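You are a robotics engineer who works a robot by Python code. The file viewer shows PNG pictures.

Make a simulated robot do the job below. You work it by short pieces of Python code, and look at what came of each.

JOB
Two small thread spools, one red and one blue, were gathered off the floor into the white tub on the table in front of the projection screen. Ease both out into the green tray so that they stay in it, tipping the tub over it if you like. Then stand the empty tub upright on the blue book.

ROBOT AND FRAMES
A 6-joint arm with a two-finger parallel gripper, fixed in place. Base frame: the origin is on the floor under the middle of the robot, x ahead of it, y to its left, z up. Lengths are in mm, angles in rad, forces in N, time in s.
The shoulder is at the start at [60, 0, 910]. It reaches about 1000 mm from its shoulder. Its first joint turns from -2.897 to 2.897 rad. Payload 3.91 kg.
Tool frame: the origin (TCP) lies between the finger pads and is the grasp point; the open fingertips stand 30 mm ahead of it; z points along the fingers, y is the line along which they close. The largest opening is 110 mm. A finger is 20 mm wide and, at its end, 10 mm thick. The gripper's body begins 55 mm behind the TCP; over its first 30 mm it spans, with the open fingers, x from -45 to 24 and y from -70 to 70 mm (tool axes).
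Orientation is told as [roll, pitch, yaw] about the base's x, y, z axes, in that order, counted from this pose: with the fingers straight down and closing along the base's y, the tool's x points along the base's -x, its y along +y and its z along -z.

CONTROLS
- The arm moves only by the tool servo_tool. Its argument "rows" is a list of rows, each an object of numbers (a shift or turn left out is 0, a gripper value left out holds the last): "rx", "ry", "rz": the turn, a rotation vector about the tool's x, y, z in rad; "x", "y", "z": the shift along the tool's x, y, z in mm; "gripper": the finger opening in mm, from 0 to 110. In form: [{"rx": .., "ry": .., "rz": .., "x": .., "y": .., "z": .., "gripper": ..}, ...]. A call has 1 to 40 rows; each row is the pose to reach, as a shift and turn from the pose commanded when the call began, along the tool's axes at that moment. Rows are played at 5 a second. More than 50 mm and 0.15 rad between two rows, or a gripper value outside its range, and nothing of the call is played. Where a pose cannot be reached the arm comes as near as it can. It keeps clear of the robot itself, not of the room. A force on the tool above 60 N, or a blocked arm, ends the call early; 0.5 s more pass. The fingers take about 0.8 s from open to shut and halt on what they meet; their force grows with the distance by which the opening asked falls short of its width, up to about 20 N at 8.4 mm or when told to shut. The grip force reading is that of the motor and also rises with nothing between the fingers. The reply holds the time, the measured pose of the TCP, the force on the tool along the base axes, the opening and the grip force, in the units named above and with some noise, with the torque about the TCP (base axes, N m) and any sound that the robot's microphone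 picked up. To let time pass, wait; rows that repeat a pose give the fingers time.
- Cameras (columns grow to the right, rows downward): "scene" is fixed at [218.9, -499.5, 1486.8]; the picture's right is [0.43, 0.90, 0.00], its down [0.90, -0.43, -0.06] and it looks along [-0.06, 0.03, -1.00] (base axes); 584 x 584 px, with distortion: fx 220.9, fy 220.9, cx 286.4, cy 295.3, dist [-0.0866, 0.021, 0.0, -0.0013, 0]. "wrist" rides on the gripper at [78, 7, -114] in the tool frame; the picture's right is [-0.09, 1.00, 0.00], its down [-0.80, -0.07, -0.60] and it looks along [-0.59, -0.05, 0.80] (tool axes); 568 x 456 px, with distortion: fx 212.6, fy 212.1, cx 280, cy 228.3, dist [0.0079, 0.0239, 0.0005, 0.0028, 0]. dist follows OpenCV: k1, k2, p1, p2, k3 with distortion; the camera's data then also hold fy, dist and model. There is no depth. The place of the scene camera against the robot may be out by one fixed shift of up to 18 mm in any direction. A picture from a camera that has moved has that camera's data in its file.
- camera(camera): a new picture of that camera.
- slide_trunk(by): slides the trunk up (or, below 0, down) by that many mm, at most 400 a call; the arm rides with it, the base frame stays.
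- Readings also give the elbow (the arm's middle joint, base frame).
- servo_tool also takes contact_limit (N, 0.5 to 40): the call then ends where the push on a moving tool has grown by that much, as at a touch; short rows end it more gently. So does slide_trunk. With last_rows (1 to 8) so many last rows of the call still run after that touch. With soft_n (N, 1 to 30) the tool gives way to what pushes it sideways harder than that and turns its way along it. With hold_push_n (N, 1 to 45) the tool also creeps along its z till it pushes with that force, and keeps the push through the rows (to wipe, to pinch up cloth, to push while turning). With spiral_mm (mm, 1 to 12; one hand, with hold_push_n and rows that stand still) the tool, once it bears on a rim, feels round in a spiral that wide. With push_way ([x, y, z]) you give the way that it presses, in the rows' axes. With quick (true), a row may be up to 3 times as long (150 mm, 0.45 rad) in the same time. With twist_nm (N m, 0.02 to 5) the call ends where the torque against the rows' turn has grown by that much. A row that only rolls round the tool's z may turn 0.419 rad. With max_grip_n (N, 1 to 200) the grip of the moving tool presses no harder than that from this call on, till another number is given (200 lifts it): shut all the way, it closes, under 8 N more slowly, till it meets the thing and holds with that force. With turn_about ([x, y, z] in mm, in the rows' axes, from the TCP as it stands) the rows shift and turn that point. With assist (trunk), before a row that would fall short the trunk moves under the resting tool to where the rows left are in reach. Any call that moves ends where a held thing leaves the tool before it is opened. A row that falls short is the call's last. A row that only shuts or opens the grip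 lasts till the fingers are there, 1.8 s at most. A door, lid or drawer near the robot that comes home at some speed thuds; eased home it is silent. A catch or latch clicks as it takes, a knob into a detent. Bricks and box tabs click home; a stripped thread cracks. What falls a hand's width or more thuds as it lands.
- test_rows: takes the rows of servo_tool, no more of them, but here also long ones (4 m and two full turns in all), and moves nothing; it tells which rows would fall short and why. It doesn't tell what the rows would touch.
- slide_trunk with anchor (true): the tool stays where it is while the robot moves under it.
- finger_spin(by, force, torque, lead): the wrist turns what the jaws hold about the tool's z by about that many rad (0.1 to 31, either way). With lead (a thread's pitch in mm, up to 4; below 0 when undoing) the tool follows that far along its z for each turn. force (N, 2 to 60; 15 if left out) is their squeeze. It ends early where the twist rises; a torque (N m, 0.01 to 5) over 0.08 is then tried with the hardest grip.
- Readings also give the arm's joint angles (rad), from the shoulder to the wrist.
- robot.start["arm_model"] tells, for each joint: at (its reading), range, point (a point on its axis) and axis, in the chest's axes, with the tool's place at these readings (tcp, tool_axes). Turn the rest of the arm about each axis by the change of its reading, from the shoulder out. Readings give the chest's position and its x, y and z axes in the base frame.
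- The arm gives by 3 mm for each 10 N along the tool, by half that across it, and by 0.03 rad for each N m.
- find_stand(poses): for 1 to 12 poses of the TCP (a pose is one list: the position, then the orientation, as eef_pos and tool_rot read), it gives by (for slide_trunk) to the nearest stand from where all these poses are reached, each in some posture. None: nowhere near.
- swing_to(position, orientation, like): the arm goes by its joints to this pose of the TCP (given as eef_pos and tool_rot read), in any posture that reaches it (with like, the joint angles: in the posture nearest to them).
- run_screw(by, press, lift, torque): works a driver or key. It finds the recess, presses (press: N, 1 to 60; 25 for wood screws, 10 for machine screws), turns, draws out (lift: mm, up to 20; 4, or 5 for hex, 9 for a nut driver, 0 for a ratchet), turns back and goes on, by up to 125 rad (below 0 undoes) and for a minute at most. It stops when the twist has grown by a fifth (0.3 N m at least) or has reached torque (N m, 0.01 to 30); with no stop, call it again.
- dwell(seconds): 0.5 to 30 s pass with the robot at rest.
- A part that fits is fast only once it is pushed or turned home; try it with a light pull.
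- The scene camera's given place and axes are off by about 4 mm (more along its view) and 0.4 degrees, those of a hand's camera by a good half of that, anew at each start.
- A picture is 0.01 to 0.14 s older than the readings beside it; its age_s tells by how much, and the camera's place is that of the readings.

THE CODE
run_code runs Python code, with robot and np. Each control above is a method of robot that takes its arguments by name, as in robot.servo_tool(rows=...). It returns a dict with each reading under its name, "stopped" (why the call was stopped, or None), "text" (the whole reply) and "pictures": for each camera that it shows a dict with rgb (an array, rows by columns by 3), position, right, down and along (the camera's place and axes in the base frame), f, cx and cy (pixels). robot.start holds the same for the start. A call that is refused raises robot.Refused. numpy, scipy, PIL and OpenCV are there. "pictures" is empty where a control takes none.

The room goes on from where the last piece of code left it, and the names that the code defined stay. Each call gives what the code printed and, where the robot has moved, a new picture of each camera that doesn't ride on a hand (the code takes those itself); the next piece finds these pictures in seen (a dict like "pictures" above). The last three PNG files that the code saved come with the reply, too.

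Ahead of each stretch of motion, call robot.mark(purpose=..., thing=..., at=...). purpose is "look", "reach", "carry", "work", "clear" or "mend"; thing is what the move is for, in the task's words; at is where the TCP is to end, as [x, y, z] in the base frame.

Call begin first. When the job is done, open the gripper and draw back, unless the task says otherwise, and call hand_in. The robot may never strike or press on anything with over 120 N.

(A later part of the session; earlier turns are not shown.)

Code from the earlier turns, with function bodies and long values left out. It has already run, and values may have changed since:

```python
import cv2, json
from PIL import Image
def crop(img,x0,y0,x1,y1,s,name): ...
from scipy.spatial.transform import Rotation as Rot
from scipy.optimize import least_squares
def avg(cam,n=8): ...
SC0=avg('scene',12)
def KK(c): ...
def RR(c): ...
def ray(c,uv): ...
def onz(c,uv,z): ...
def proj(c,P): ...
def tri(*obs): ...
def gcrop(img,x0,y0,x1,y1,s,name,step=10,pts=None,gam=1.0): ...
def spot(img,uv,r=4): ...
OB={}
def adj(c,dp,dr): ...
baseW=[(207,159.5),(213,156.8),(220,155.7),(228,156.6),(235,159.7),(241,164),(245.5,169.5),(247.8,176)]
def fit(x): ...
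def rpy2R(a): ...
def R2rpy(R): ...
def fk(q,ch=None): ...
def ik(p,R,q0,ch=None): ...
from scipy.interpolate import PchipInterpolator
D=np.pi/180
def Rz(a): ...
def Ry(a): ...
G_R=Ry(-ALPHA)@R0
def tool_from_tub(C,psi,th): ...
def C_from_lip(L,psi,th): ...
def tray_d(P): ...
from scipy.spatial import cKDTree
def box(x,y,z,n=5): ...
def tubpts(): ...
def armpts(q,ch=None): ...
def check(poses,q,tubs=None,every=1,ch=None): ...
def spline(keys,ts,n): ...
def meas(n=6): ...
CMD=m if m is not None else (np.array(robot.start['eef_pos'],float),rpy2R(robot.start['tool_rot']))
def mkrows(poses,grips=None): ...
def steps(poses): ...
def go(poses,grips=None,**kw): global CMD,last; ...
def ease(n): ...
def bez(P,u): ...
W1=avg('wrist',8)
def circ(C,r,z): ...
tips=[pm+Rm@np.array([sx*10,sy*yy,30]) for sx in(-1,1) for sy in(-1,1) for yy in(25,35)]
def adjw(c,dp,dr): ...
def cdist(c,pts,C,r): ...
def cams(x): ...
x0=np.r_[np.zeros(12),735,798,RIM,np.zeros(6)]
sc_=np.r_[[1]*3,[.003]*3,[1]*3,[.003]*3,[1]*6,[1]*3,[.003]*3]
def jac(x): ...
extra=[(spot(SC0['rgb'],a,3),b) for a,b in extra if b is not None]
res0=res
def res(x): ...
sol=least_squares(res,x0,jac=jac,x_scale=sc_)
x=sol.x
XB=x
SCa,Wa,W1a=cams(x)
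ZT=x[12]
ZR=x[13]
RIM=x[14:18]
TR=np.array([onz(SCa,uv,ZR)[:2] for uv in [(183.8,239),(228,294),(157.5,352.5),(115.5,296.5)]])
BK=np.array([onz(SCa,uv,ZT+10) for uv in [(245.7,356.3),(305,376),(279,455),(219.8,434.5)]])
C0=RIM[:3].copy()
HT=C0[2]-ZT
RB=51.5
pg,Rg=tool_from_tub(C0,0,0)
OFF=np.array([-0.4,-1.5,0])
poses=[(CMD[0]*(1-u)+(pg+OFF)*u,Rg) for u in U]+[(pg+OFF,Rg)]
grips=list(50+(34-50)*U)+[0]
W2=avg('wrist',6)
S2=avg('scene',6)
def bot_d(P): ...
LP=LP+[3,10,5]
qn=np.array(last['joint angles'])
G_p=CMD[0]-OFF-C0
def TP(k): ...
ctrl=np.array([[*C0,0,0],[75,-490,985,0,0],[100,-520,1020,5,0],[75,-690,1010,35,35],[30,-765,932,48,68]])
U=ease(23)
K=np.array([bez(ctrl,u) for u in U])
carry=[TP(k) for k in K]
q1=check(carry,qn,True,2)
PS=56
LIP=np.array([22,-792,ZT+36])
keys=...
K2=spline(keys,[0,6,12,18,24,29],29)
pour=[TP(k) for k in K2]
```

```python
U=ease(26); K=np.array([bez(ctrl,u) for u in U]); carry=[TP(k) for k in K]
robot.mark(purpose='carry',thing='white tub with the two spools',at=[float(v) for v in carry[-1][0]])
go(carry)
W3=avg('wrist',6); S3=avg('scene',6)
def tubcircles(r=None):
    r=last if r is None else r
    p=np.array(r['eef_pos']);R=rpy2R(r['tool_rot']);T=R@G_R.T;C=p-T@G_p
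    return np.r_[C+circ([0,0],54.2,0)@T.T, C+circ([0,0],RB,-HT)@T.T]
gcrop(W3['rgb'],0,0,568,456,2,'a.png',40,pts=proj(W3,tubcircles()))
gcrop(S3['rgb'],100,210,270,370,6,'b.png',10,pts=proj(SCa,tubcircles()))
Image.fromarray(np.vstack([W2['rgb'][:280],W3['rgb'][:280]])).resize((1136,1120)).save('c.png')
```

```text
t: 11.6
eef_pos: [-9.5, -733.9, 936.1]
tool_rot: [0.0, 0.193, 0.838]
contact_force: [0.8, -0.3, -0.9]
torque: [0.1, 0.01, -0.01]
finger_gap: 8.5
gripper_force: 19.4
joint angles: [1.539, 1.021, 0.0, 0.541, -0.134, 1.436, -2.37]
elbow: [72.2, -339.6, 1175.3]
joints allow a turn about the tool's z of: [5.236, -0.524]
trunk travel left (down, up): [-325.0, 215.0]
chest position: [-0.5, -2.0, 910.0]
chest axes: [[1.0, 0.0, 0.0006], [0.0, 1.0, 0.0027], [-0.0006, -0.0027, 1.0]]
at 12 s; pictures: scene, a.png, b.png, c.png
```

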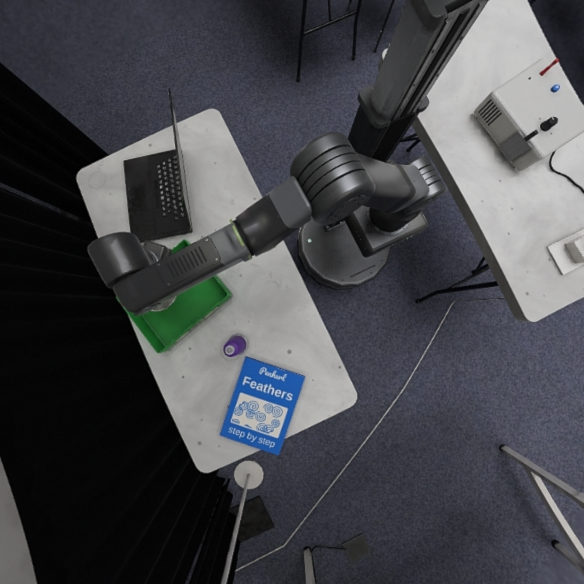

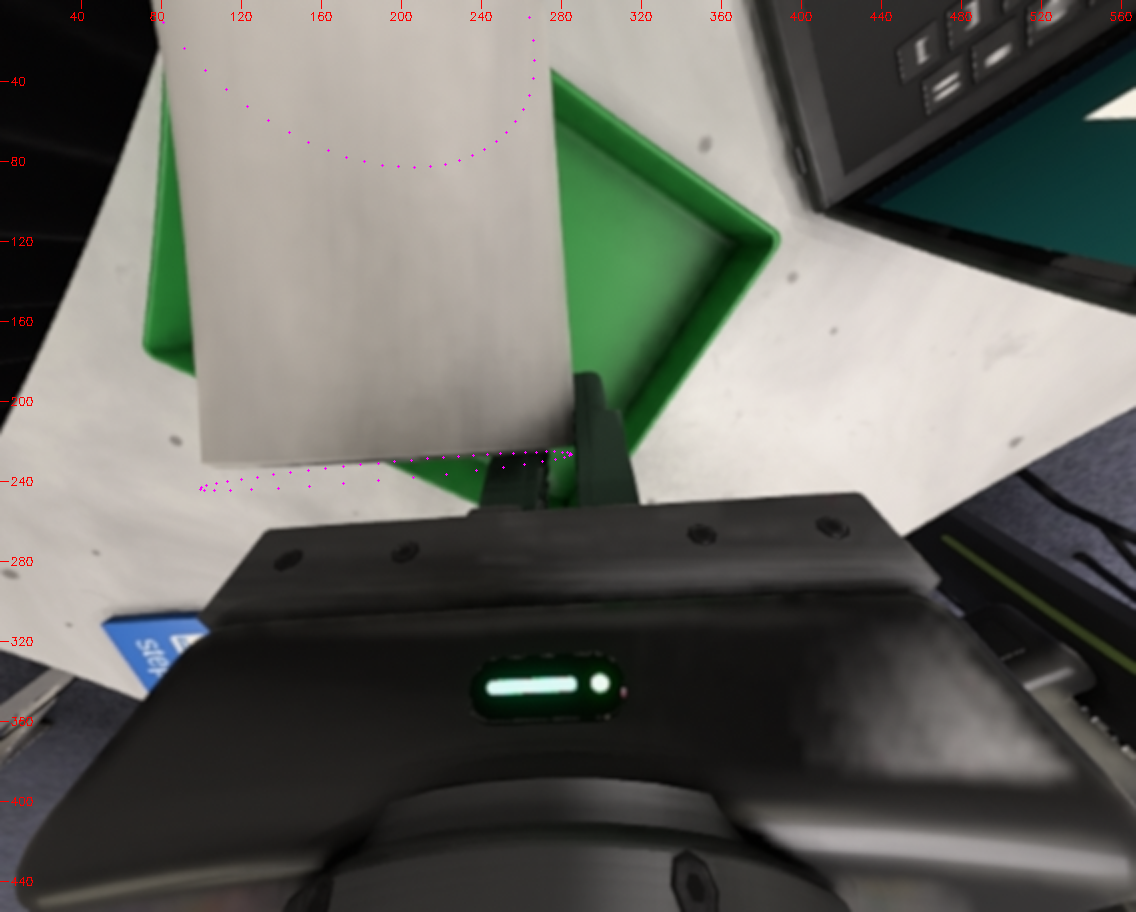

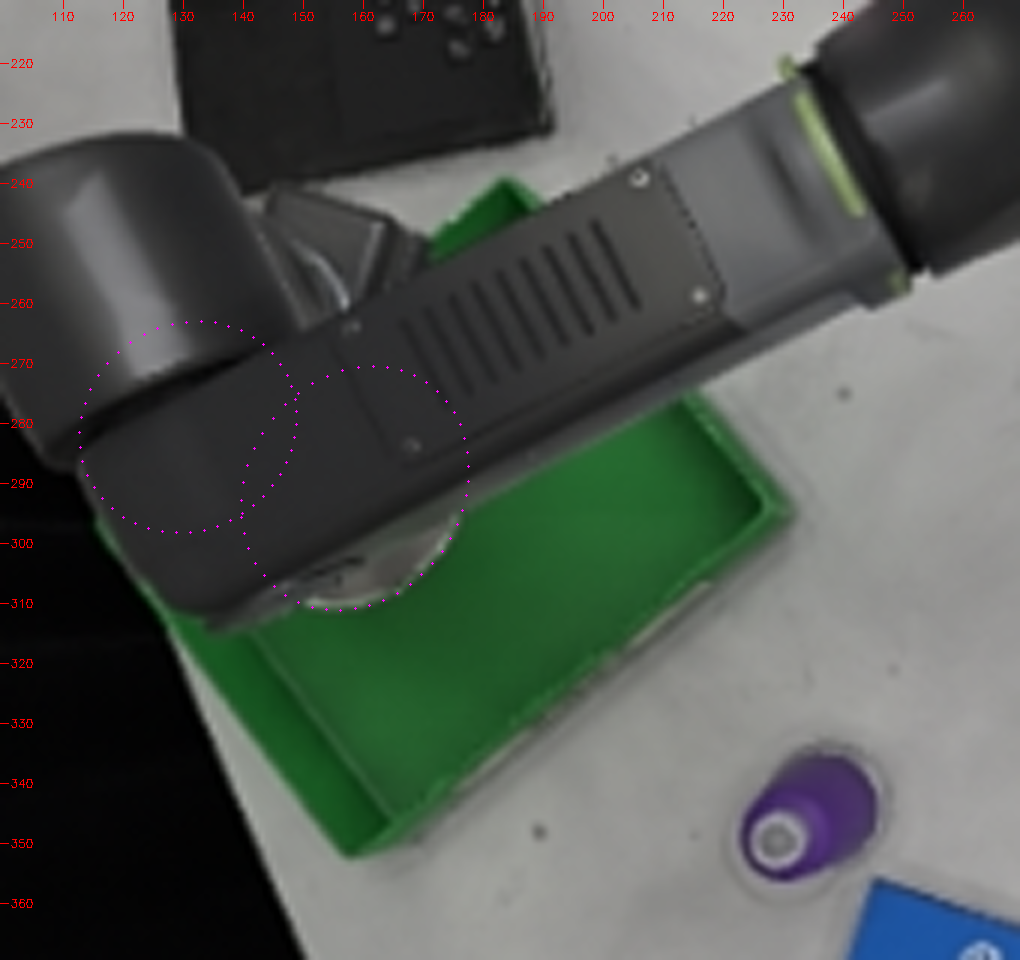

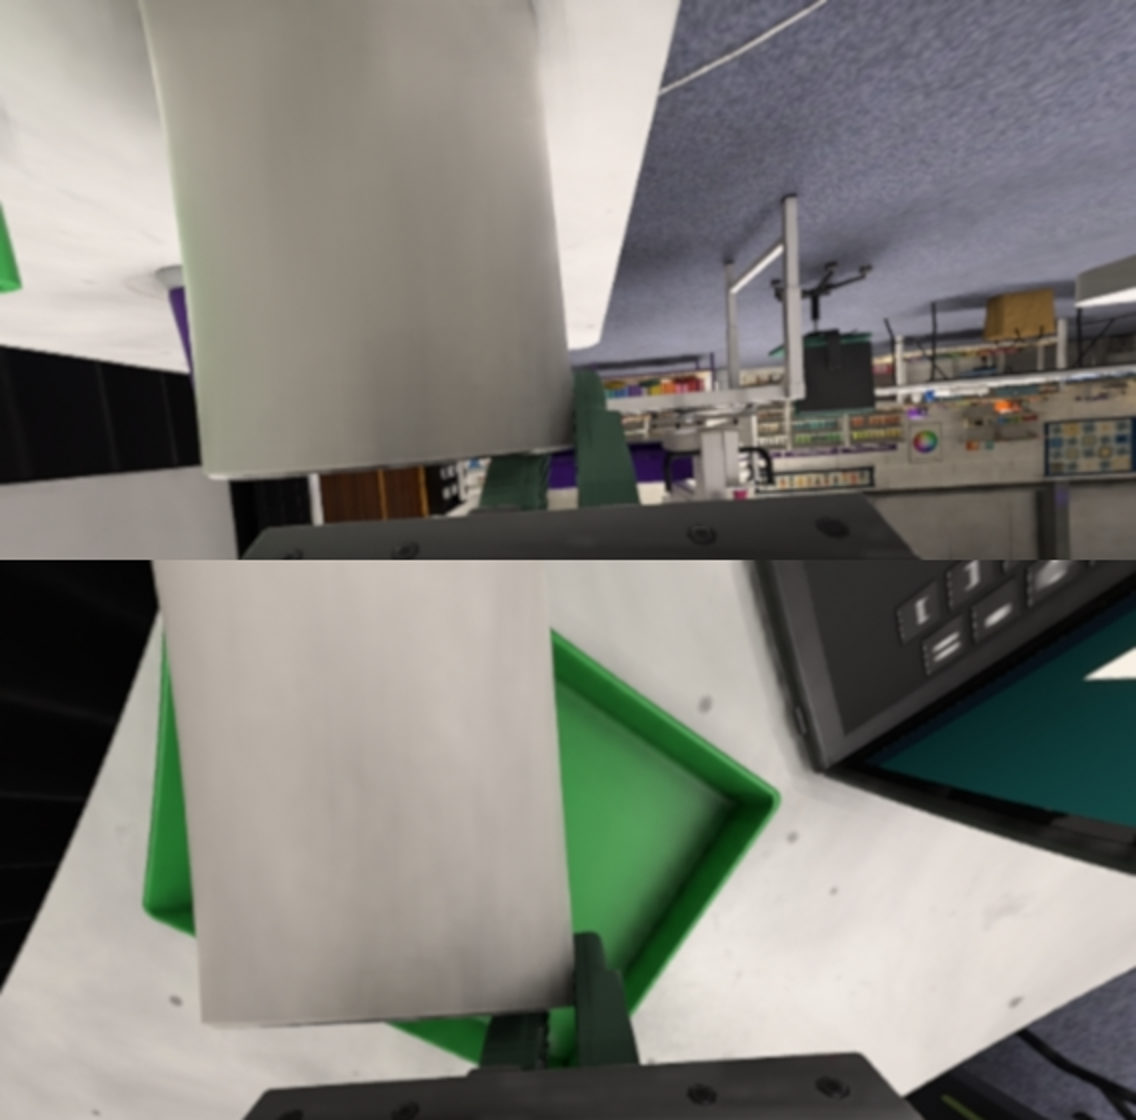

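```python
W3a=adjw(W3,XB[6:9],XB[9:12])
print(proj(W3a,np.c_[TR,np.full(4,ZR)]))
print('A',tri((Wa,(40.5,65.5)),(W3a,(389.5,119)),(SCa,(183.8,239))),'C',tri((Wa,(49.5,237.5)),(W3a,(71.5,175)),(SCa,(157.5,352.5))))
for k,uv in (('s1',(395.7,138)),('s2',(416.5,165)),('s5',(87.5,220))):
    uv=spot(W3['rgb'],uv,5); print(k,tri((Wa,OB[k][1]),(W3a,uv),(SCa,OB[k][0])))
print('bookBL',tri((SCa,(219.8,434.5)),(W3a,(50.5,310.5))))
def edges(img):
    g=cv2.GaussianBlur(img.astype(np.float32),(0,0),0.7); out=[]
    return g
gcrop(W3['rgb'],60,0,330,270,4,'a.png',10)
```

```text
[[ 390.81  119.14]
 [ 283.73  272.38]
 [  73.18  175.69]
 [  79.12 -132.  ]]
A (array([-133.71, -691.37,  803.01]), [1.3, 1.0, 0.9]) C (array([ 163.19, -917.5 ,  803.1 ]), [0.9, 1.0, 0.8])
s1 (array([-144.41, -647.2 ,  741.51]), [0.2, 0.2, 0.3])
s2 (array([-144.11, -595.  ,  741.76]), [0.4, 0.6, 0.9])
s5 (array([ 199.13, -853.27,  768.99]), [27.0, 45.4, 20.0])
bookBL (array([ 499.51, -874.2 ,  750.29]), [1.3, 1.3])
at 12 s; pictures: a.png
```

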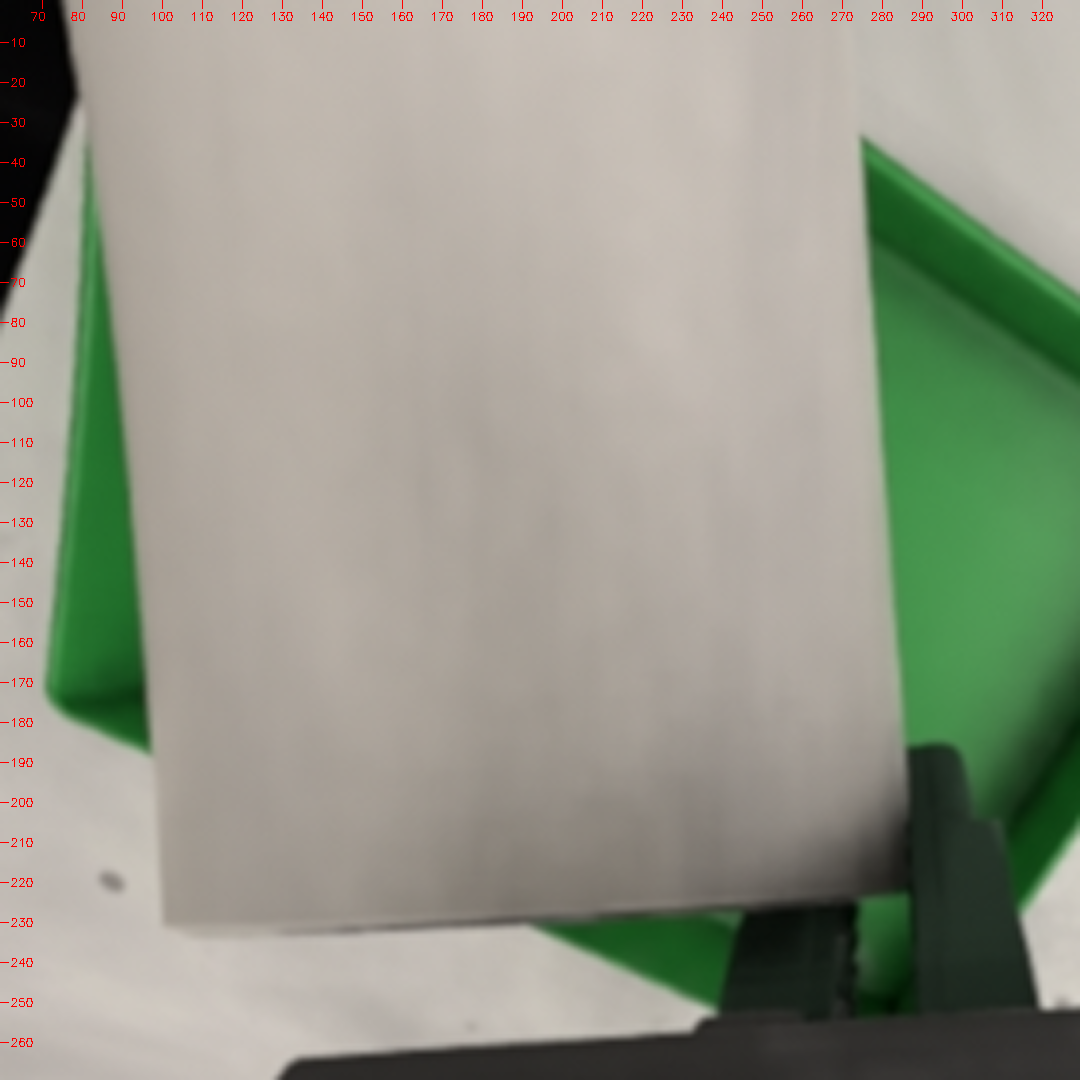

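```python
PS=56; LIP=np.array([32,-794,ZT+36])
k0=K[-1]
keys=[k0,[*C_from_lip(LIP+[0,6,50],52,84),52,84],[*C_from_lip(LIP+[0,0,8],PS,97),PS,97],[*C_from_lip(LIP,PS,106),PS,106],[*C_from_lip(LIP,PS,115),PS,115],[*C_from_lip(LIP+[0,0,3],PS,121),PS,121]]
f=PchipInterpolator([0,6,12,18,24,29],np.array(keys,float))
ts=np.r_[0.3,1.0,np.arange(2,29),28.7,29]
K2=f(ts); pour=[TP(k) for k in K2]
print(steps(pour))
q2=check(pour,np.array(last['joint angles']),True,4)
t=robot.test_rows(rows=mkrows(pour)); print(t['text'])
if 'every row is in reach' in t['text']:
    robot.mark(purpose='work',thing='tip the two spools from the white tub into the green tray',at=[float(v) for v in pour[-1][0]])
    go(pour)
    W4=avg('wrist',6); S4=avg('scene',6)
    gcrop(W4['rgb'],0,0,568,456,2,'a.png',40)
    gcrop(S4['rgb'],100,210,270,370,6,'b.png',10)
```

```text
(array([ 3.33,  7.65, 10.5 ,  9.83,  9.02,  8.18,  7.5 ,  7.78,  8.35,  8.28,  7.55,  6.16,  4.13,  2.8 ,  2.54,  2.31,  2.11,  1.93,  1.77,  1.7 ,  1.7 ,
        1.66,  1.58,  1.47,  1.34,  1.25,  1.2 ,  1.14,  1.07,  0.71,  0.3 ]), array([0.02, 0.04, 0.05, 0.05, 0.05, 0.05, 0.04, 0.04, 0.04, 0.04, 0.04, 0.04, 0.03, 0.03, 0.03, 0.03, 0.02, 0.02, 0.03, 0.03, 0.03, 0.03, 0.03, 0.03, 0.02,
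       0.02, 0.02, 0.02, 0.02, 0.01, 0.01]))
 0 [ -11. -738.  932.] q[ 1.54  1.04  0.53 -0.14  1.43 -2.37] e0 dq0.02 | hand tray110 bot199 lap137 | arm tray224 bot238 lap182 | tub tray52 bot170 low92 th69
 4 [ -13. -761.  903.] q[ 1.52  1.04  0.65 -0.28  1.17 -2.33] e0 dq0.07 | hand tray100 bot181 lap143 | arm tray191 bot186 lap179 | tub tray35 bot184 low82 th79
 8 [ -13. -766.  872.] q[ 1.5   1.02  0.86 -0.46  0.88 -2.2 ] e0 dq0.08 | hand tray78 bot157 lap140 | arm tray148 bot130 lap171 | tub tray23 bot185 low69 th89
12 [  -8. -763.  847.] q[ 1.49  1.01  1.05 -0.74  0.64 -1.95] e0 dq0.08 | hand tray66 bot127 lap138 | arm tray108 bot94 lap170 | tub tray22 bot175 low44 th97
16 [  -4. -758.  840.] q[ 1.49  1.01  1.17 -1.07  0.54 -1.63] e0 dq0.08 | hand tray51 bot109 lap138 | arm tray80 bot95 lap173 | tub tray29 bot167 low37 th103
20 [  -1. -753.  836.] q[ 1.51  1.    1.27 -1.43  0.51 -1.29] e0 dq0.09 | hand tray40 bot96 lap138 | arm tray69 bot112 lap177 | tub tray39 bot159 low35 th109
24 [   2. -748.  835.] q[ 1.52  1.01  1.33 -1.74  0.54 -0.99] e0 dq0.06 | hand tray31 bot86 lap139 | arm tray58 bot105 lap182 | tub tray47 bot151 low36 th115
28 [   5. -744.  835.] q[ 1.53  1.01  1.36 -1.93  0.6  -0.81] e0 dq0.04 | hand tray25 bot80 lap140 | arm tray48 bot96 lap187 | tub tray44 bot144 low38 th120
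30 [   6. -744.  835.] q[ 1.53  1.01  1.37 -1.97  0.62 -0.78] e0 dq0.01 | hand tray23 bot79 lap141 | arm tray46 bot94 lap188 | tub tray44 bot143 low39 th121
every row is in reach
t: 18.2
eef_pos: [7.6, -743.2, 835.2]
tool_rot: [0.003, 1.116, 0.982]
contact_force: [-0.7, 1.3, -0.9]
torque: [0.02, -0.04, -0.01]
finger_gap: 8.5
gripper_force: 20.2
joint angles: [1.529, 1.004, 0.0, 1.384, -1.976, 0.618, -0.775]
elbow: [73.4, -335.1, 1187.4]
joints allow a turn about the tool's z of: [3.665, -2.094]
trunk travel left (down, up): [-325.0, 215.0]
chest position: [-0.4, -1.8, 910.0]
chest axes: [[1.0, 0.0, 0.0005], [0.0, 1.0, 0.0024], [-0.0005, -0.0024, 1.0]]
at 18 s; pictures: scene, a.png, b.png
```

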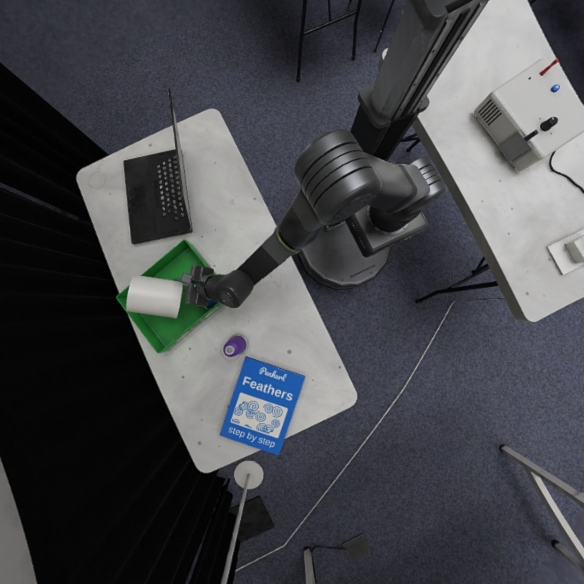

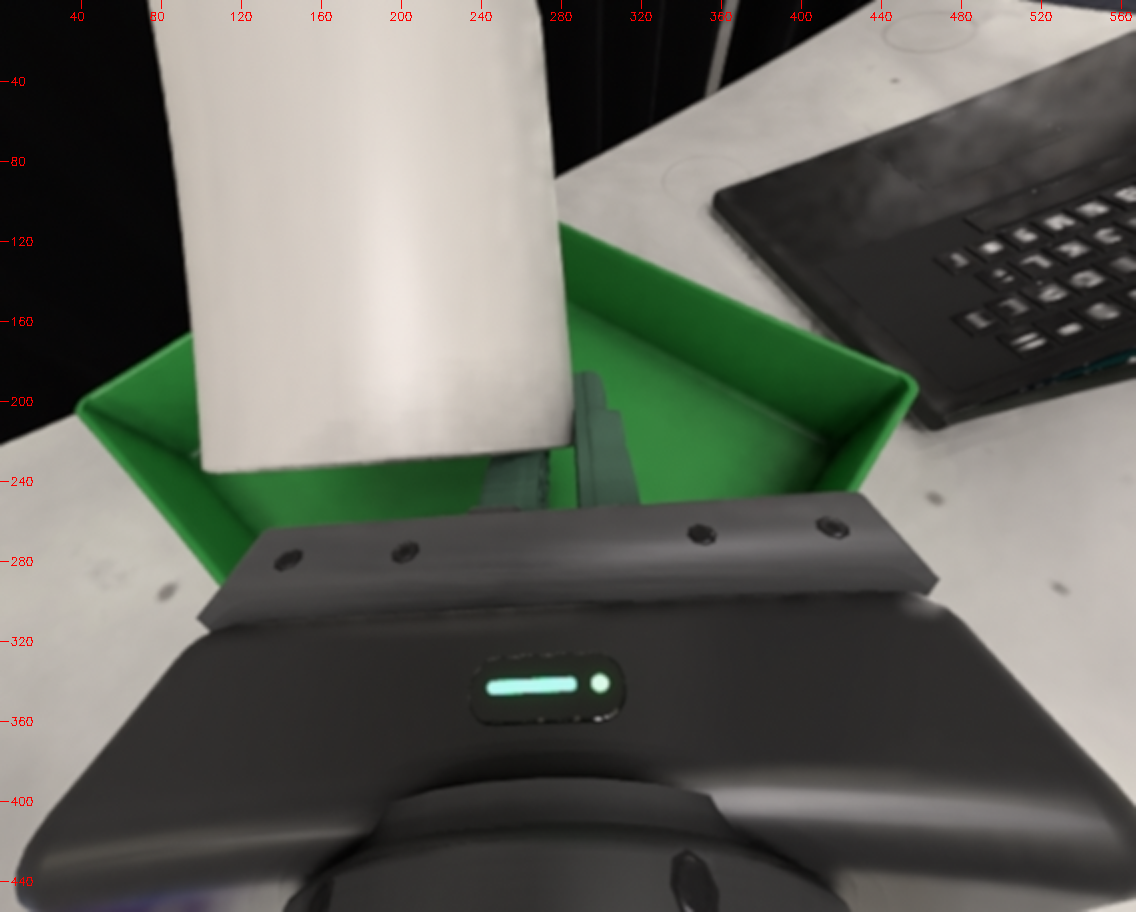

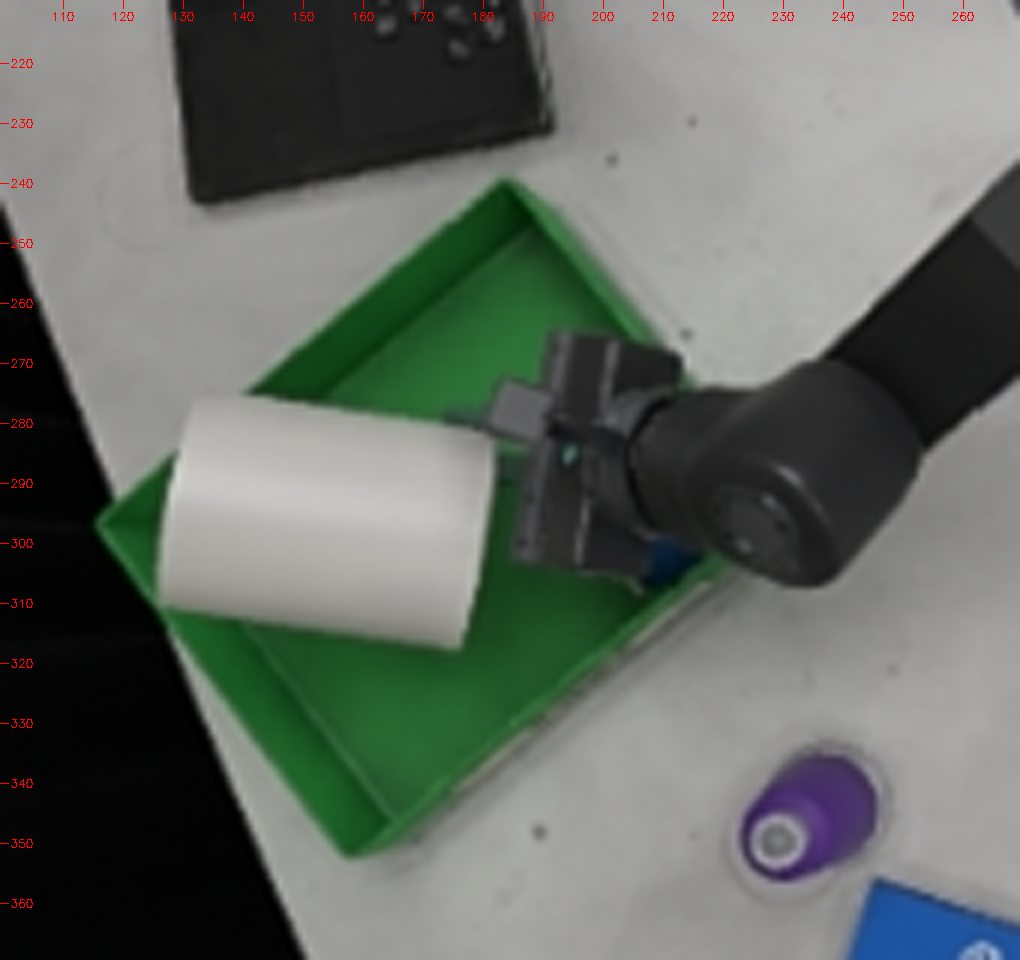

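```python
S4=avg('scene',20); W4=avg('wrist',12)
gcrop(S4['rgb'],165,255,245,330,13,'a.png',10,gam=0.5)
gcrop(W4['rgb'],80,205,330,275,5,'b.png',10,gam=0.7)
im=S4['rgb'].astype(float); red=im[...,0]-im[...,1]
ys,xs=np.where(red[230:360,110:240]>6); print(list(zip(xs+110,ys+230))[:40])
W4a=adjw(W4,XB[6:9],XB[9:12])
print('blue',onz(SCa,(211,303),ZT+22))
print('wrist floor strip',[onz(W4a,uv,ZT+4) for uv in [(170,233),(170,260),(200,232),(200,259)]])
print('lip in wrist',proj(W4a,LIP+[0,0,3]))
```

```text
[(np.int64(234), np.int64(336)), (np.int64(235), np.int64(336)), (np.int64(236), np.int64(336)), (np.int64(237), np.int64(336)), (np.int64(238), np.int64(336)), (np.int64(239), np.int64(336)), (np.int64(232), np.int64(337)), (np.int64(233), np.int64(337)), (np.int64(234), np.int64(337)), (np.int64(235), np.int64(337)), (np.int64(236), np.int64(337)), (np.int64(237), np.int64(337)), (np.int64(238), np.int64(337)), (np.int64(239), np.int64(337)), (np.int64(230), np.int64(338)), (np.int64(231), np.int64(338)), (np.int64(232), np.int64(338)), (np.int64(233), np.int64(338)), (np.int64(234), np.int64(338)), (np.int64(235), np.int64(338)), (np.int64(236), np.int64(338)), (np.int64(237), np.int64(338)), (np.int64(238), np.int64(338)), (np.int64(239), np.int64(338)), (np.int64(229), np.int64(339)), (np.int64(230), np.int64(339)), (np.int64(231), np.int64(339)), (np.int64(232), np.int64(339)), (np.int64(233), np.int64(339)), (np.int64(234), np.int64(339)), (np.int64(235), np.int64(339)), (np.int64(236), np.int64(339)), (np.int64(237), np.int64(339)), (np.int64(238), np.int64(339)), (np.int64(239), np.int64(339)), (np.int64(228), np.int64(340)), (np.int64(229), np.int64(340)), (np.int64(230), np.int64(340)), (np.int64(231), np.int64(340)), (np.int64(232), np.int64(340))]
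blue [  88.4  -705.05  765.38]
wrist floor strip [array([  93.01, -850.33,  747.38]), array([ 105.64, -819.38,  747.38]), array([  64.59, -829.5 ,  747.38]), array([  78.92, -800.13,  747.38])]
lip in wrist [[231.37 223.1 ]]
at 18 s; pictures: a.png, b.png
```

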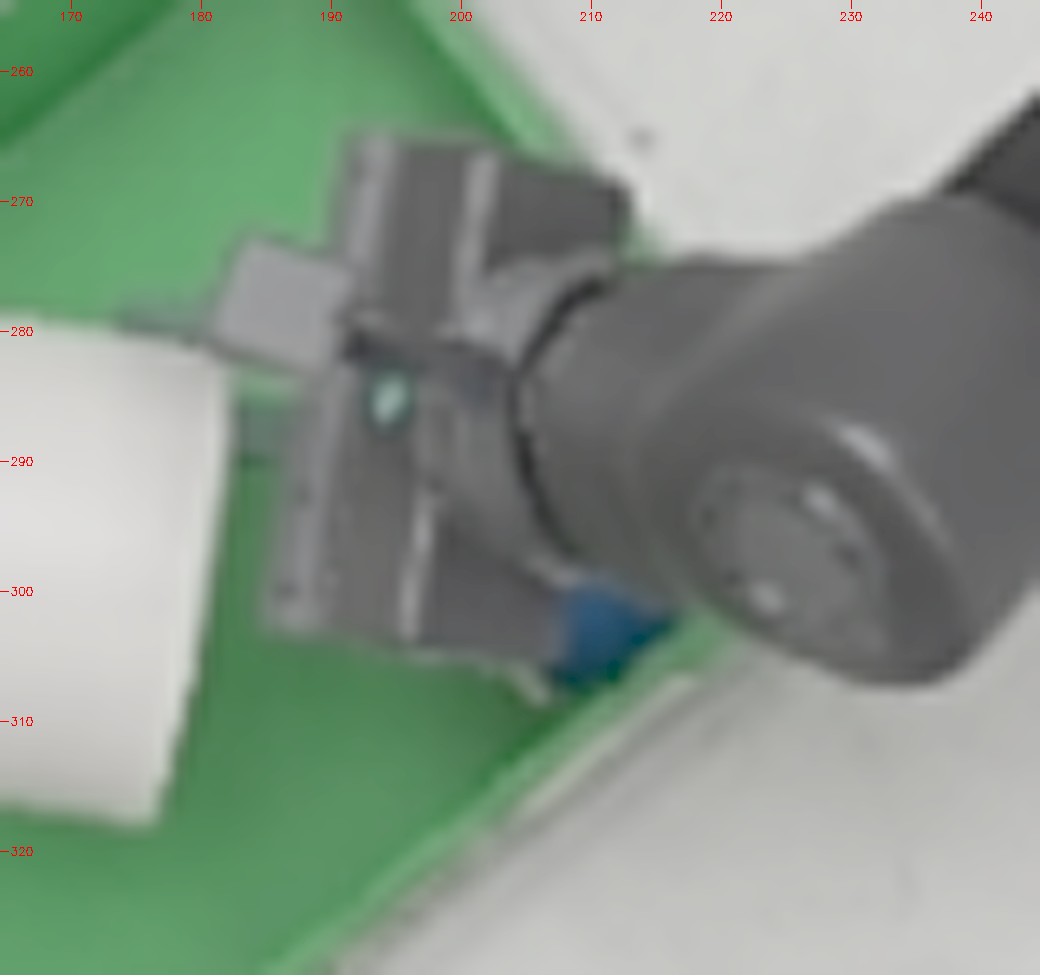

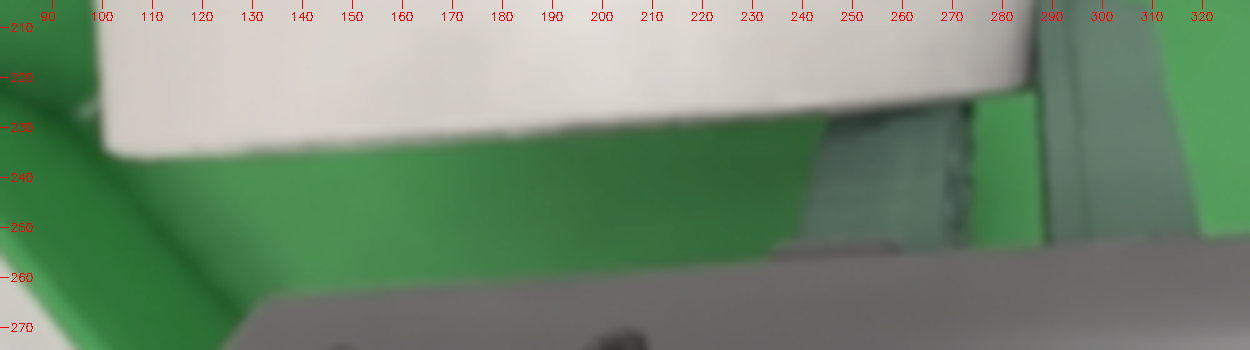

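```python
BK=np.array([onz(SCa,uv,751) for uv in [(245.7,356.3),(305,376),(279,455),(219.8,434.5)]]); BC=BK.mean(0); print(BC)
k0=K2[-1]; PB=-20
tgt=np.array([BC[0]-3,BC[1]+3,751+HT+22])
ctrl=np.array([k0,[k0[0]+5,k0[1]+10,960,54,100],[110,-720,1050,38,45],[300,-650,1090,0,0],[tgt[0]-5,tgt[1]+3,1030,PB,0],[*tgt,PB,0]])
n=36; u=np.linspace(0,1,400); KK_=np.array([bez(ctrl,v) for v in u]); PP=[TP(k) for k in KK_]
dl=np.array([np.hypot(np.linalg.norm(b[0]-a[0])/35,Rot.from_matrix(a[1].T@b[1]).magnitude()/0.09) for a,b in zip(PP,PP[1:])]); L=np.r_[0,np.cumsum(dl)]; print(L[-1])
v=np.minimum(1,np.minimum((np.arange(n)+.5)/4,(n-np.arange(n)-.5)/5)); s=np.cumsum(v)/v.sum()
K3=np.array([bez(ctrl,x_) for x_ in np.interp(s*L[-1],L,u)]); tob=[TP(k) for k in K3]
print(steps(tob)); q3=check(tob,np.array(last['joint angles']),True,2)
print(robot.test_rows(rows=mkrows(tob))['text'])
```

```text
[ 471.33 -700.44  751.  ]
35.4488110676743
(array([ 3.28,  9.44, 14.58, 18.5 , 19.16, 17.69, 16.69, 16.03, 15.63, 15.43, 15.39, 15.47, 15.65, 15.91, 16.24, 16.63, 17.07, 17.56, 18.09, 18.66, 19.28,
       19.95, 20.67, 21.45, 22.3 , 23.25, 24.33, 25.57, 27.06, 28.92, 31.31, 30.81, 25.9 , 19.34, 11.78,  3.94]), array([0.01, 0.03, 0.05, 0.07, 0.09, 0.09, 0.09, 0.09, 0.09, 0.09, 0.09, 0.09, 0.09, 0.09, 0.09, 0.09, 0.09, 0.09, 0.09, 0.09, 0.09, 0.09, 0.09, 0.08, 0.08,
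       0.08, 0.08, 0.08, 0.07, 0.07, 0.06, 0.04, 0.02, 0.01, 0.  , 0.  ]))
 0 [   6. -743.  838.] q[ 1.53  1.01  1.37 -1.94  0.61 -0.8 ] e0 dq0.03 | hand tray27 bot79 lap141 | arm tray50 bot97 lap188 | tub tray45 bot143 low42 th120
 2 [   8. -741.  862.] q[ 1.5   0.96  1.35 -1.7   0.57 -1.03] e0 dq0.16 | hand tray51 bot89 lap143 | arm tray84 bot111 lap187 | tub tray56 bot146 low64 th116
 4 [  15. -734.  898.] q[ 1.45  0.89  1.25 -1.14  0.62 -1.53] e0 dq0.30 | hand tray95 bot118 lap150 | arm tray136 bot121 lap192 | tub tray70 bot149 low97 th107
 6 [  28. -726.  929.] q[ 1.41  0.86  1.09 -0.71  0.83 -1.89] e0 dq0.18 | hand tray112 bot138 lap160 | arm tray186 bot150 lap209 | tub tray82 bot145 low126 th97
 8 [  44. -716.  954.] q[ 1.4   0.86  0.92 -0.46  1.08 -2.05] e0 dq0.13 | hand tray129 bot156 lap174 | arm tray225 bot196 lap231 | tub tray96 bot132 low148 th87
10 [  64. -705.  976.] q[ 1.39  0.88  0.75 -0.3   1.33 -2.1 ] e0 dq0.12 | hand tray144 bot159 lap192 | arm tray257 bot224 lap253 | tub tray112 bot118 low150 th77
12 [  87. -695.  993.] q[ 1.39  0.92  0.59 -0.15  1.55 -2.07] e0 dq0.11 | hand tray159 bot148 lap212 | arm tray280 bot243 lap273 | tub tray114 bot109 low150 th67
14 [ 114. -684. 1008.] q[ 1.39  0.94  0.46 -0.01  1.73 -1.98] e0 dq0.08 | hand tray175 bot140 lap234 | arm tray297 bot256 lap289 | tub tray100 bot107 low151 th58
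16 [ 143. -673. 1020.] q[ 1.39  0.96  0.38  0.15  1.85 -1.85] e0 dq0.08 | hand tray188 bot139 lap245 | arm tray308 bot263 lap303 | tub tray93 bot95 low152 th49
18 [ 176. -663. 1029.] q[ 1.39  0.95  0.36  0.31  1.88 -1.7 ] e0 dq0.08 | hand tray205 bot140 lap251 | arm tray313 bot263 lap315 | tub tray102 bot68 low154 th40
20 [ 213. -654. 1035.] q[ 1.38  0.93  0.4   0.46  1.84 -1.56] e0 dq0.07 | hand tray229 bot143 lap263 | arm tray314 bot259 lap326 | tub tray129 bot40 low156 th32
22 [ 252. -647. 1037.] q[ 1.37  0.89  0.48  0.59  1.73 -1.45] e0 dq0.06 | hand tray256 bot147 lap279 | arm tray311 bot249 lap325 | tub tray147 bot40 low157 th24
24 [ 296. -641. 1035.] q[ 1.34  0.85  0.59  0.69  1.57 -1.36] e0 dq0.08 | hand tray246 bot149 lap301 | arm tray306 bot235 lap328 | tub tray162 bot51 low156 th17
26 [ 343. -638. 1028.] q[ 1.29  0.82  0.69  0.78  1.38 -1.3 ] e0 dq0.10 | hand tray239 bot159 lap337 | arm tray302 bot216 lap337 | tub tray190 bot52 low151 th10
28 [ 392. -638. 1011.] q[ 1.23  0.81  0.78  0.85  1.17 -1.26] e0 dq0.11 | hand tray241 bot131 lap378 | arm tray295 bot193 lap357 | tub tray226 bot53 low138 th5
30 [ 443. -642.  979.] q[ 1.15  0.84  0.83  0.9   0.95 -1.23] e0 dq0.11 | hand tray243 bot101 lap424 | arm tray278 bot165 lap387 | tub tray264 bot96 low109 th1
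32 [ 475. -648.  933.] q[ 1.11  0.91  0.85  0.95  0.8  -1.25] e0 dq0.06 | hand tray240 bot83 lap459 | arm tray259 bot134 lap406 | tub tray288 bot126 low64 th0
34 [ 481. -650.  902.] q[ 1.1   0.95  0.86  0.98  0.76 -1.3 ] e0 dq0.02 | hand tray232 bot70 lap468 | arm tray242 bot110 lap408 | tub tray292 bot131 low34 th0
35 [ 481. -650.  898.] q[ 1.1   0.95  0.86  0.99  0.76 -1.3 ] e0 dq0.01 | hand tray230 bot69 lap469 | arm tray240 bot107 lap408 | tub tray292 bot131 low30 th0
every row is in reach
at 18 s; pictures: scene
```

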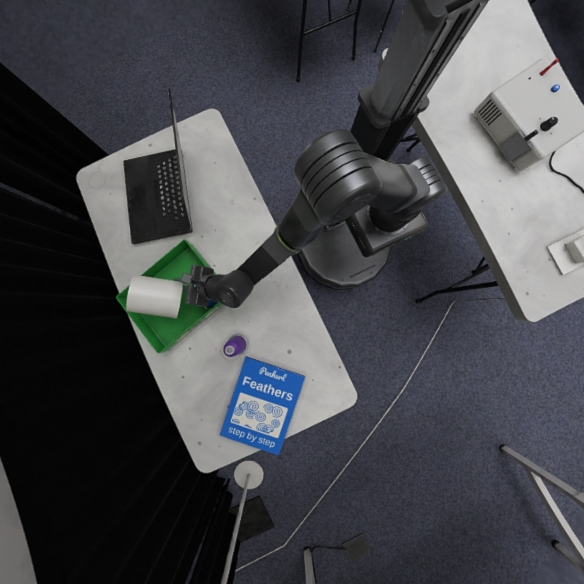

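```python
ctrl[3,2]=1100; ctrl[3,1]=-635
u=np.linspace(0,1,160); KK_=np.array([bez(ctrl,v) for v in u]); PP=[TP(k) for k in KK_]
q=np.array(last['joint angles']); Qs=[]
for p,R in PP:
    q,e=ik(p,R,q); Qs.append(q)
Qs=np.array(Qs); dq=np.abs(np.diff(Qs,axis=0)).max(1)
dl=np.array([np.hypot(np.linalg.norm(b[0]-a[0])/35,Rot.from_matrix(a[1].T@b[1]).magnitude()/0.10) for a,b in zip(PP,PP[1:])])
dl=np.maximum(dl,dq/0.16); L=np.r_[0,np.cumsum(dl)]
n=40; v=np.minimum(1,np.minimum((np.arange(n)+.5)/3,(n-np.arange(n)-.5)/5)); s=np.cumsum(v)/v.sum()
K3=np.array([bez(ctrl,x_) for x_ in np.interp(s*L[-1],L,u)]); tob=[TP(k) for k in K3]
a,b=steps(tob); print(a.max(),b.max()); q3=check(tob,np.array(last['joint angles']),True,4)
t=robot.test_rows(rows=mkrows(tob)); print(t['text'])
if 'every row is in reach' in t['text']:
    robot.mark(purpose='carry',thing='empty white tub to the blue book',at=[float(v) for v in tob[-1][0]-[0,0,22]])
    go(tob)
    W5=avg('wrist',8); S5=avg('scene',8)
    gcrop(S5['rgb'],100,220,340,470,4,'b.png',20)
    Image.fromarray(np.vstack([W2['rgb'][:280],W5['rgb'][:280]])).resize((1136,1120)).save('c.png')
```

```text
29.62298551535947 0.08970768968993885
 0 [   6. -743.  838.] q[ 1.53  1.01  1.37 -1.94  0.61 -0.8 ] e0 dq0.03 | hand tray27 bot79 lap141 | arm tray50 bot97 lap188 | tub tray45 bot143 low42 th120
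 4 [  11. -738.  881.] q[ 1.47  0.92  1.31 -1.41  0.57 -1.29] e0 dq0.16 | hand tray74 bot105 lap146 | arm tray109 bot124 lap188 | tub tray63 bot148 low81 th111
 8 [  25. -727.  924.] q[ 1.41  0.86  1.12 -0.78  0.78 -1.84] e0 dq0.16 | hand tray109 bot134 lap157 | arm tray178 bot142 lap205 | tub tray80 bot146 low121 th99
12 [  58. -707.  971.] q[ 1.39  0.87  0.8  -0.34  1.26 -2.09] e0 dq0.12 | hand tray141 bot162 lap187 | arm tray250 bot219 lap247 | tub tray110 bot122 low150 th80
16 [ 104. -685. 1005.] q[ 1.39  0.93  0.51 -0.06  1.67 -2.02] e0 dq0.09 | hand tray172 bot144 lap226 | arm tray294 bot254 lap284 | tub tray107 bot108 low152 th61
20 [ 162. -664. 1028.] q[ 1.39  0.94  0.38  0.24  1.87 -1.77] e0 dq0.08 | hand tray200 bot143 lap248 | arm tray314 bot266 lap310 | tub tray98 bot82 low156 th44
24 [ 231. -646. 1040.] q[ 1.38  0.89  0.46  0.52  1.79 -1.5 ] e0 dq0.06 | hand tray245 bot149 lap272 | arm tray316 bot258 lap326 | tub tray144 bot43 low160 th28
28 [ 313. -634. 1037.] q[ 1.32  0.82  0.64  0.73  1.5  -1.33] e0 dq0.09 | hand tray246 bot156 lap314 | arm tray308 bot232 lap331 | tub tray174 bot61 low158 th14
32 [ 405. -635. 1007.] q[ 1.21  0.8   0.81  0.86  1.11 -1.25] e0 dq0.10 | hand tray245 bot126 lap388 | arm tray293 bot189 lap364 | tub tray237 bot62 low135 th4
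36 [ 476. -648.  929.] q[ 1.11  0.91  0.86  0.95  0.8  -1.26] e0 dq0.05 | hand tray239 bot82 lap460 | arm tray257 bot132 lap407 | tub tray289 bot127 low60 th0
39 [ 481. -650.  898.] q[ 1.1   0.95  0.86  0.99  0.76 -1.3 ] e0 dq0.01 | hand tray230 bot69 lap469 | arm tray240 bot107 lap408 | tub tray292 bot131 low30 th0
every row is in reach
t: 27.2
eef_pos: [482.8, -648.0, 898.3]
tool_rot: [0.002, -0.994, -0.347]
contact_force: [-0.5, -0.3, -1.0]
torque: [0.02, -0.01, 0.0]
finger_gap: 8.4
gripper_force: 19.6
joint angles: [1.1, 0.946, 0.0, 0.874, 0.991, 0.759, -1.312]
elbow: [205.5, -286.5, 1200.6]
joints allow a turn about the tool's z of: [4.189, -1.571]
trunk travel left (down, up): [-325.0, 215.0]
chest position: [0.5, -2.9, 909.3]
chest axes: [[1.0, 0.0, -0.0006], [0.0, 1.0, 0.0022], [0.0006, -0.0022, 1.0]]
at 27 s; pictures: scene, b.png, c.png
```

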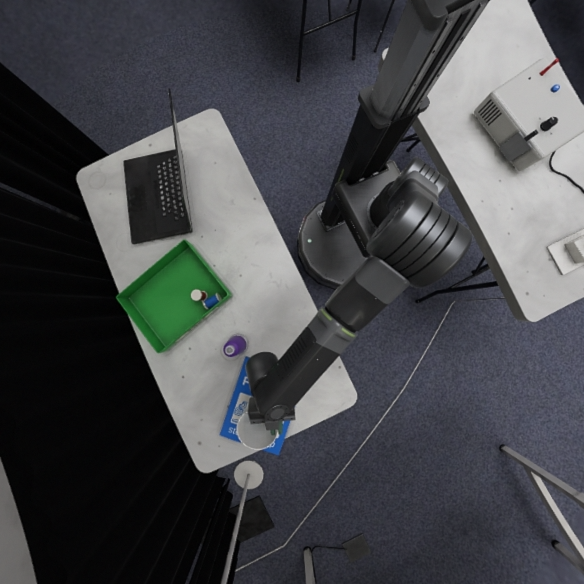

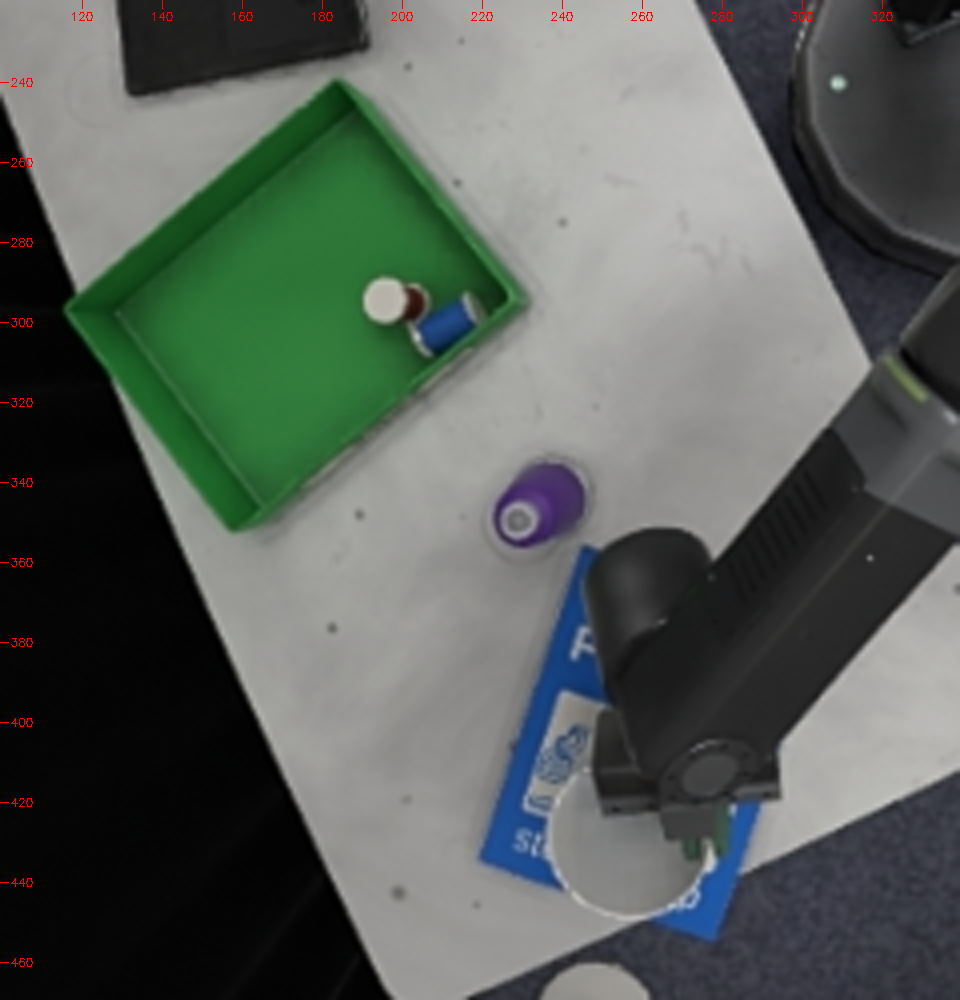

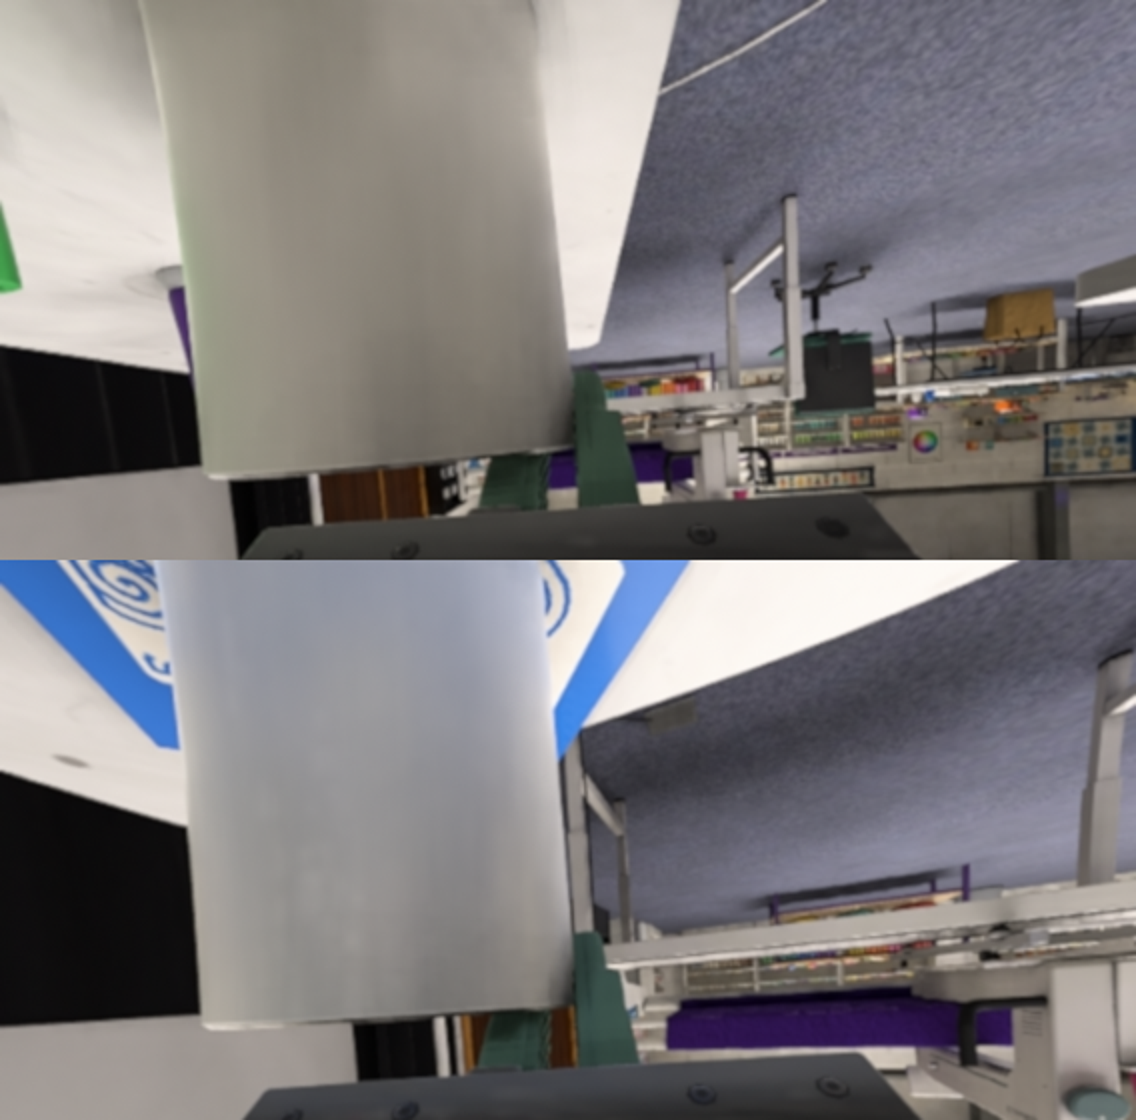

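```python
W5a=adjw(W5,XB[6:9],XB[9:12]); Pb,e=tri((SCa,(219.8,434.5)),(W5a,(79.3,92.8)),(W3a,(50.5,310.5))); print('book corner',Pb,e)
zb=float(np.clip(Pb[2],746,756)); zt=zb+HT+G_p[2]; print('expected touch',zt)
p0,Rc=CMD; pax=Rz(PB)[:,0]
zs=list(np.linspace(p0[2],zt+5,5)[1:])+list(np.arange(zt+3,zt-7.1,-2))
poses=[(np.array([p0[0],p0[1],z]),Rot.from_rotvec(-pax*1.5*D*min(1,(i+1)/4)).as_matrix()@Rc) for i,z in enumerate(zs)]
robot.mark(purpose='carry',thing='empty white tub onto the blue book',at=[float(p0[0]),float(p0[1]),float(zt)])
go(poses,contact_limit=3)
W6=avg('wrist',6); S6=avg('scene',6)
gcrop(S6['rgb'],200,330,330,470,7,'b.png',10,pts=proj(SCa,tubcircles()))
Image.fromarray(np.vstack([W2['rgb'][:280],W6['rgb'][:280]])).resize((1136,1120)).save('c.png')
```

```text
book corner [ 499.26 -873.95  751.62] [1.7, 1.3, 1.3]
expected touch 876.9321518066705
t: 28.9
eef_pos: [481.8, -647.9, 881.4]
tool_rot: [-0.047, -0.997, -0.313]
contact_force: [1.0, -0.2, 0.5]
torque: [-0.04, -0.01, 0.02]
finger_gap: 8.4
gripper_force: 20.0
joint angles: [1.1, 0.962, 0.0, 0.895, 1.023, 0.719, -1.374]
elbow: [206.2, -286.2, 1197.8]
joints allow a turn about the tool's z of: [4.363, -1.571]
trunk travel left (down, up): [-325.0, 215.0]
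chest position: [0.5, -2.8, 909.3]
chest axes: [[1.0, 0.0, -0.0006], [0.0, 1.0, 0.0021], [0.0006, -0.0021, 1.0]]
stopped in row 6: the force on the tool changed by as much as was asked; the commanded pose now lies on the row's line, as far along as the tool got
at 29 s; pictures: scene, b.png, c.png
```

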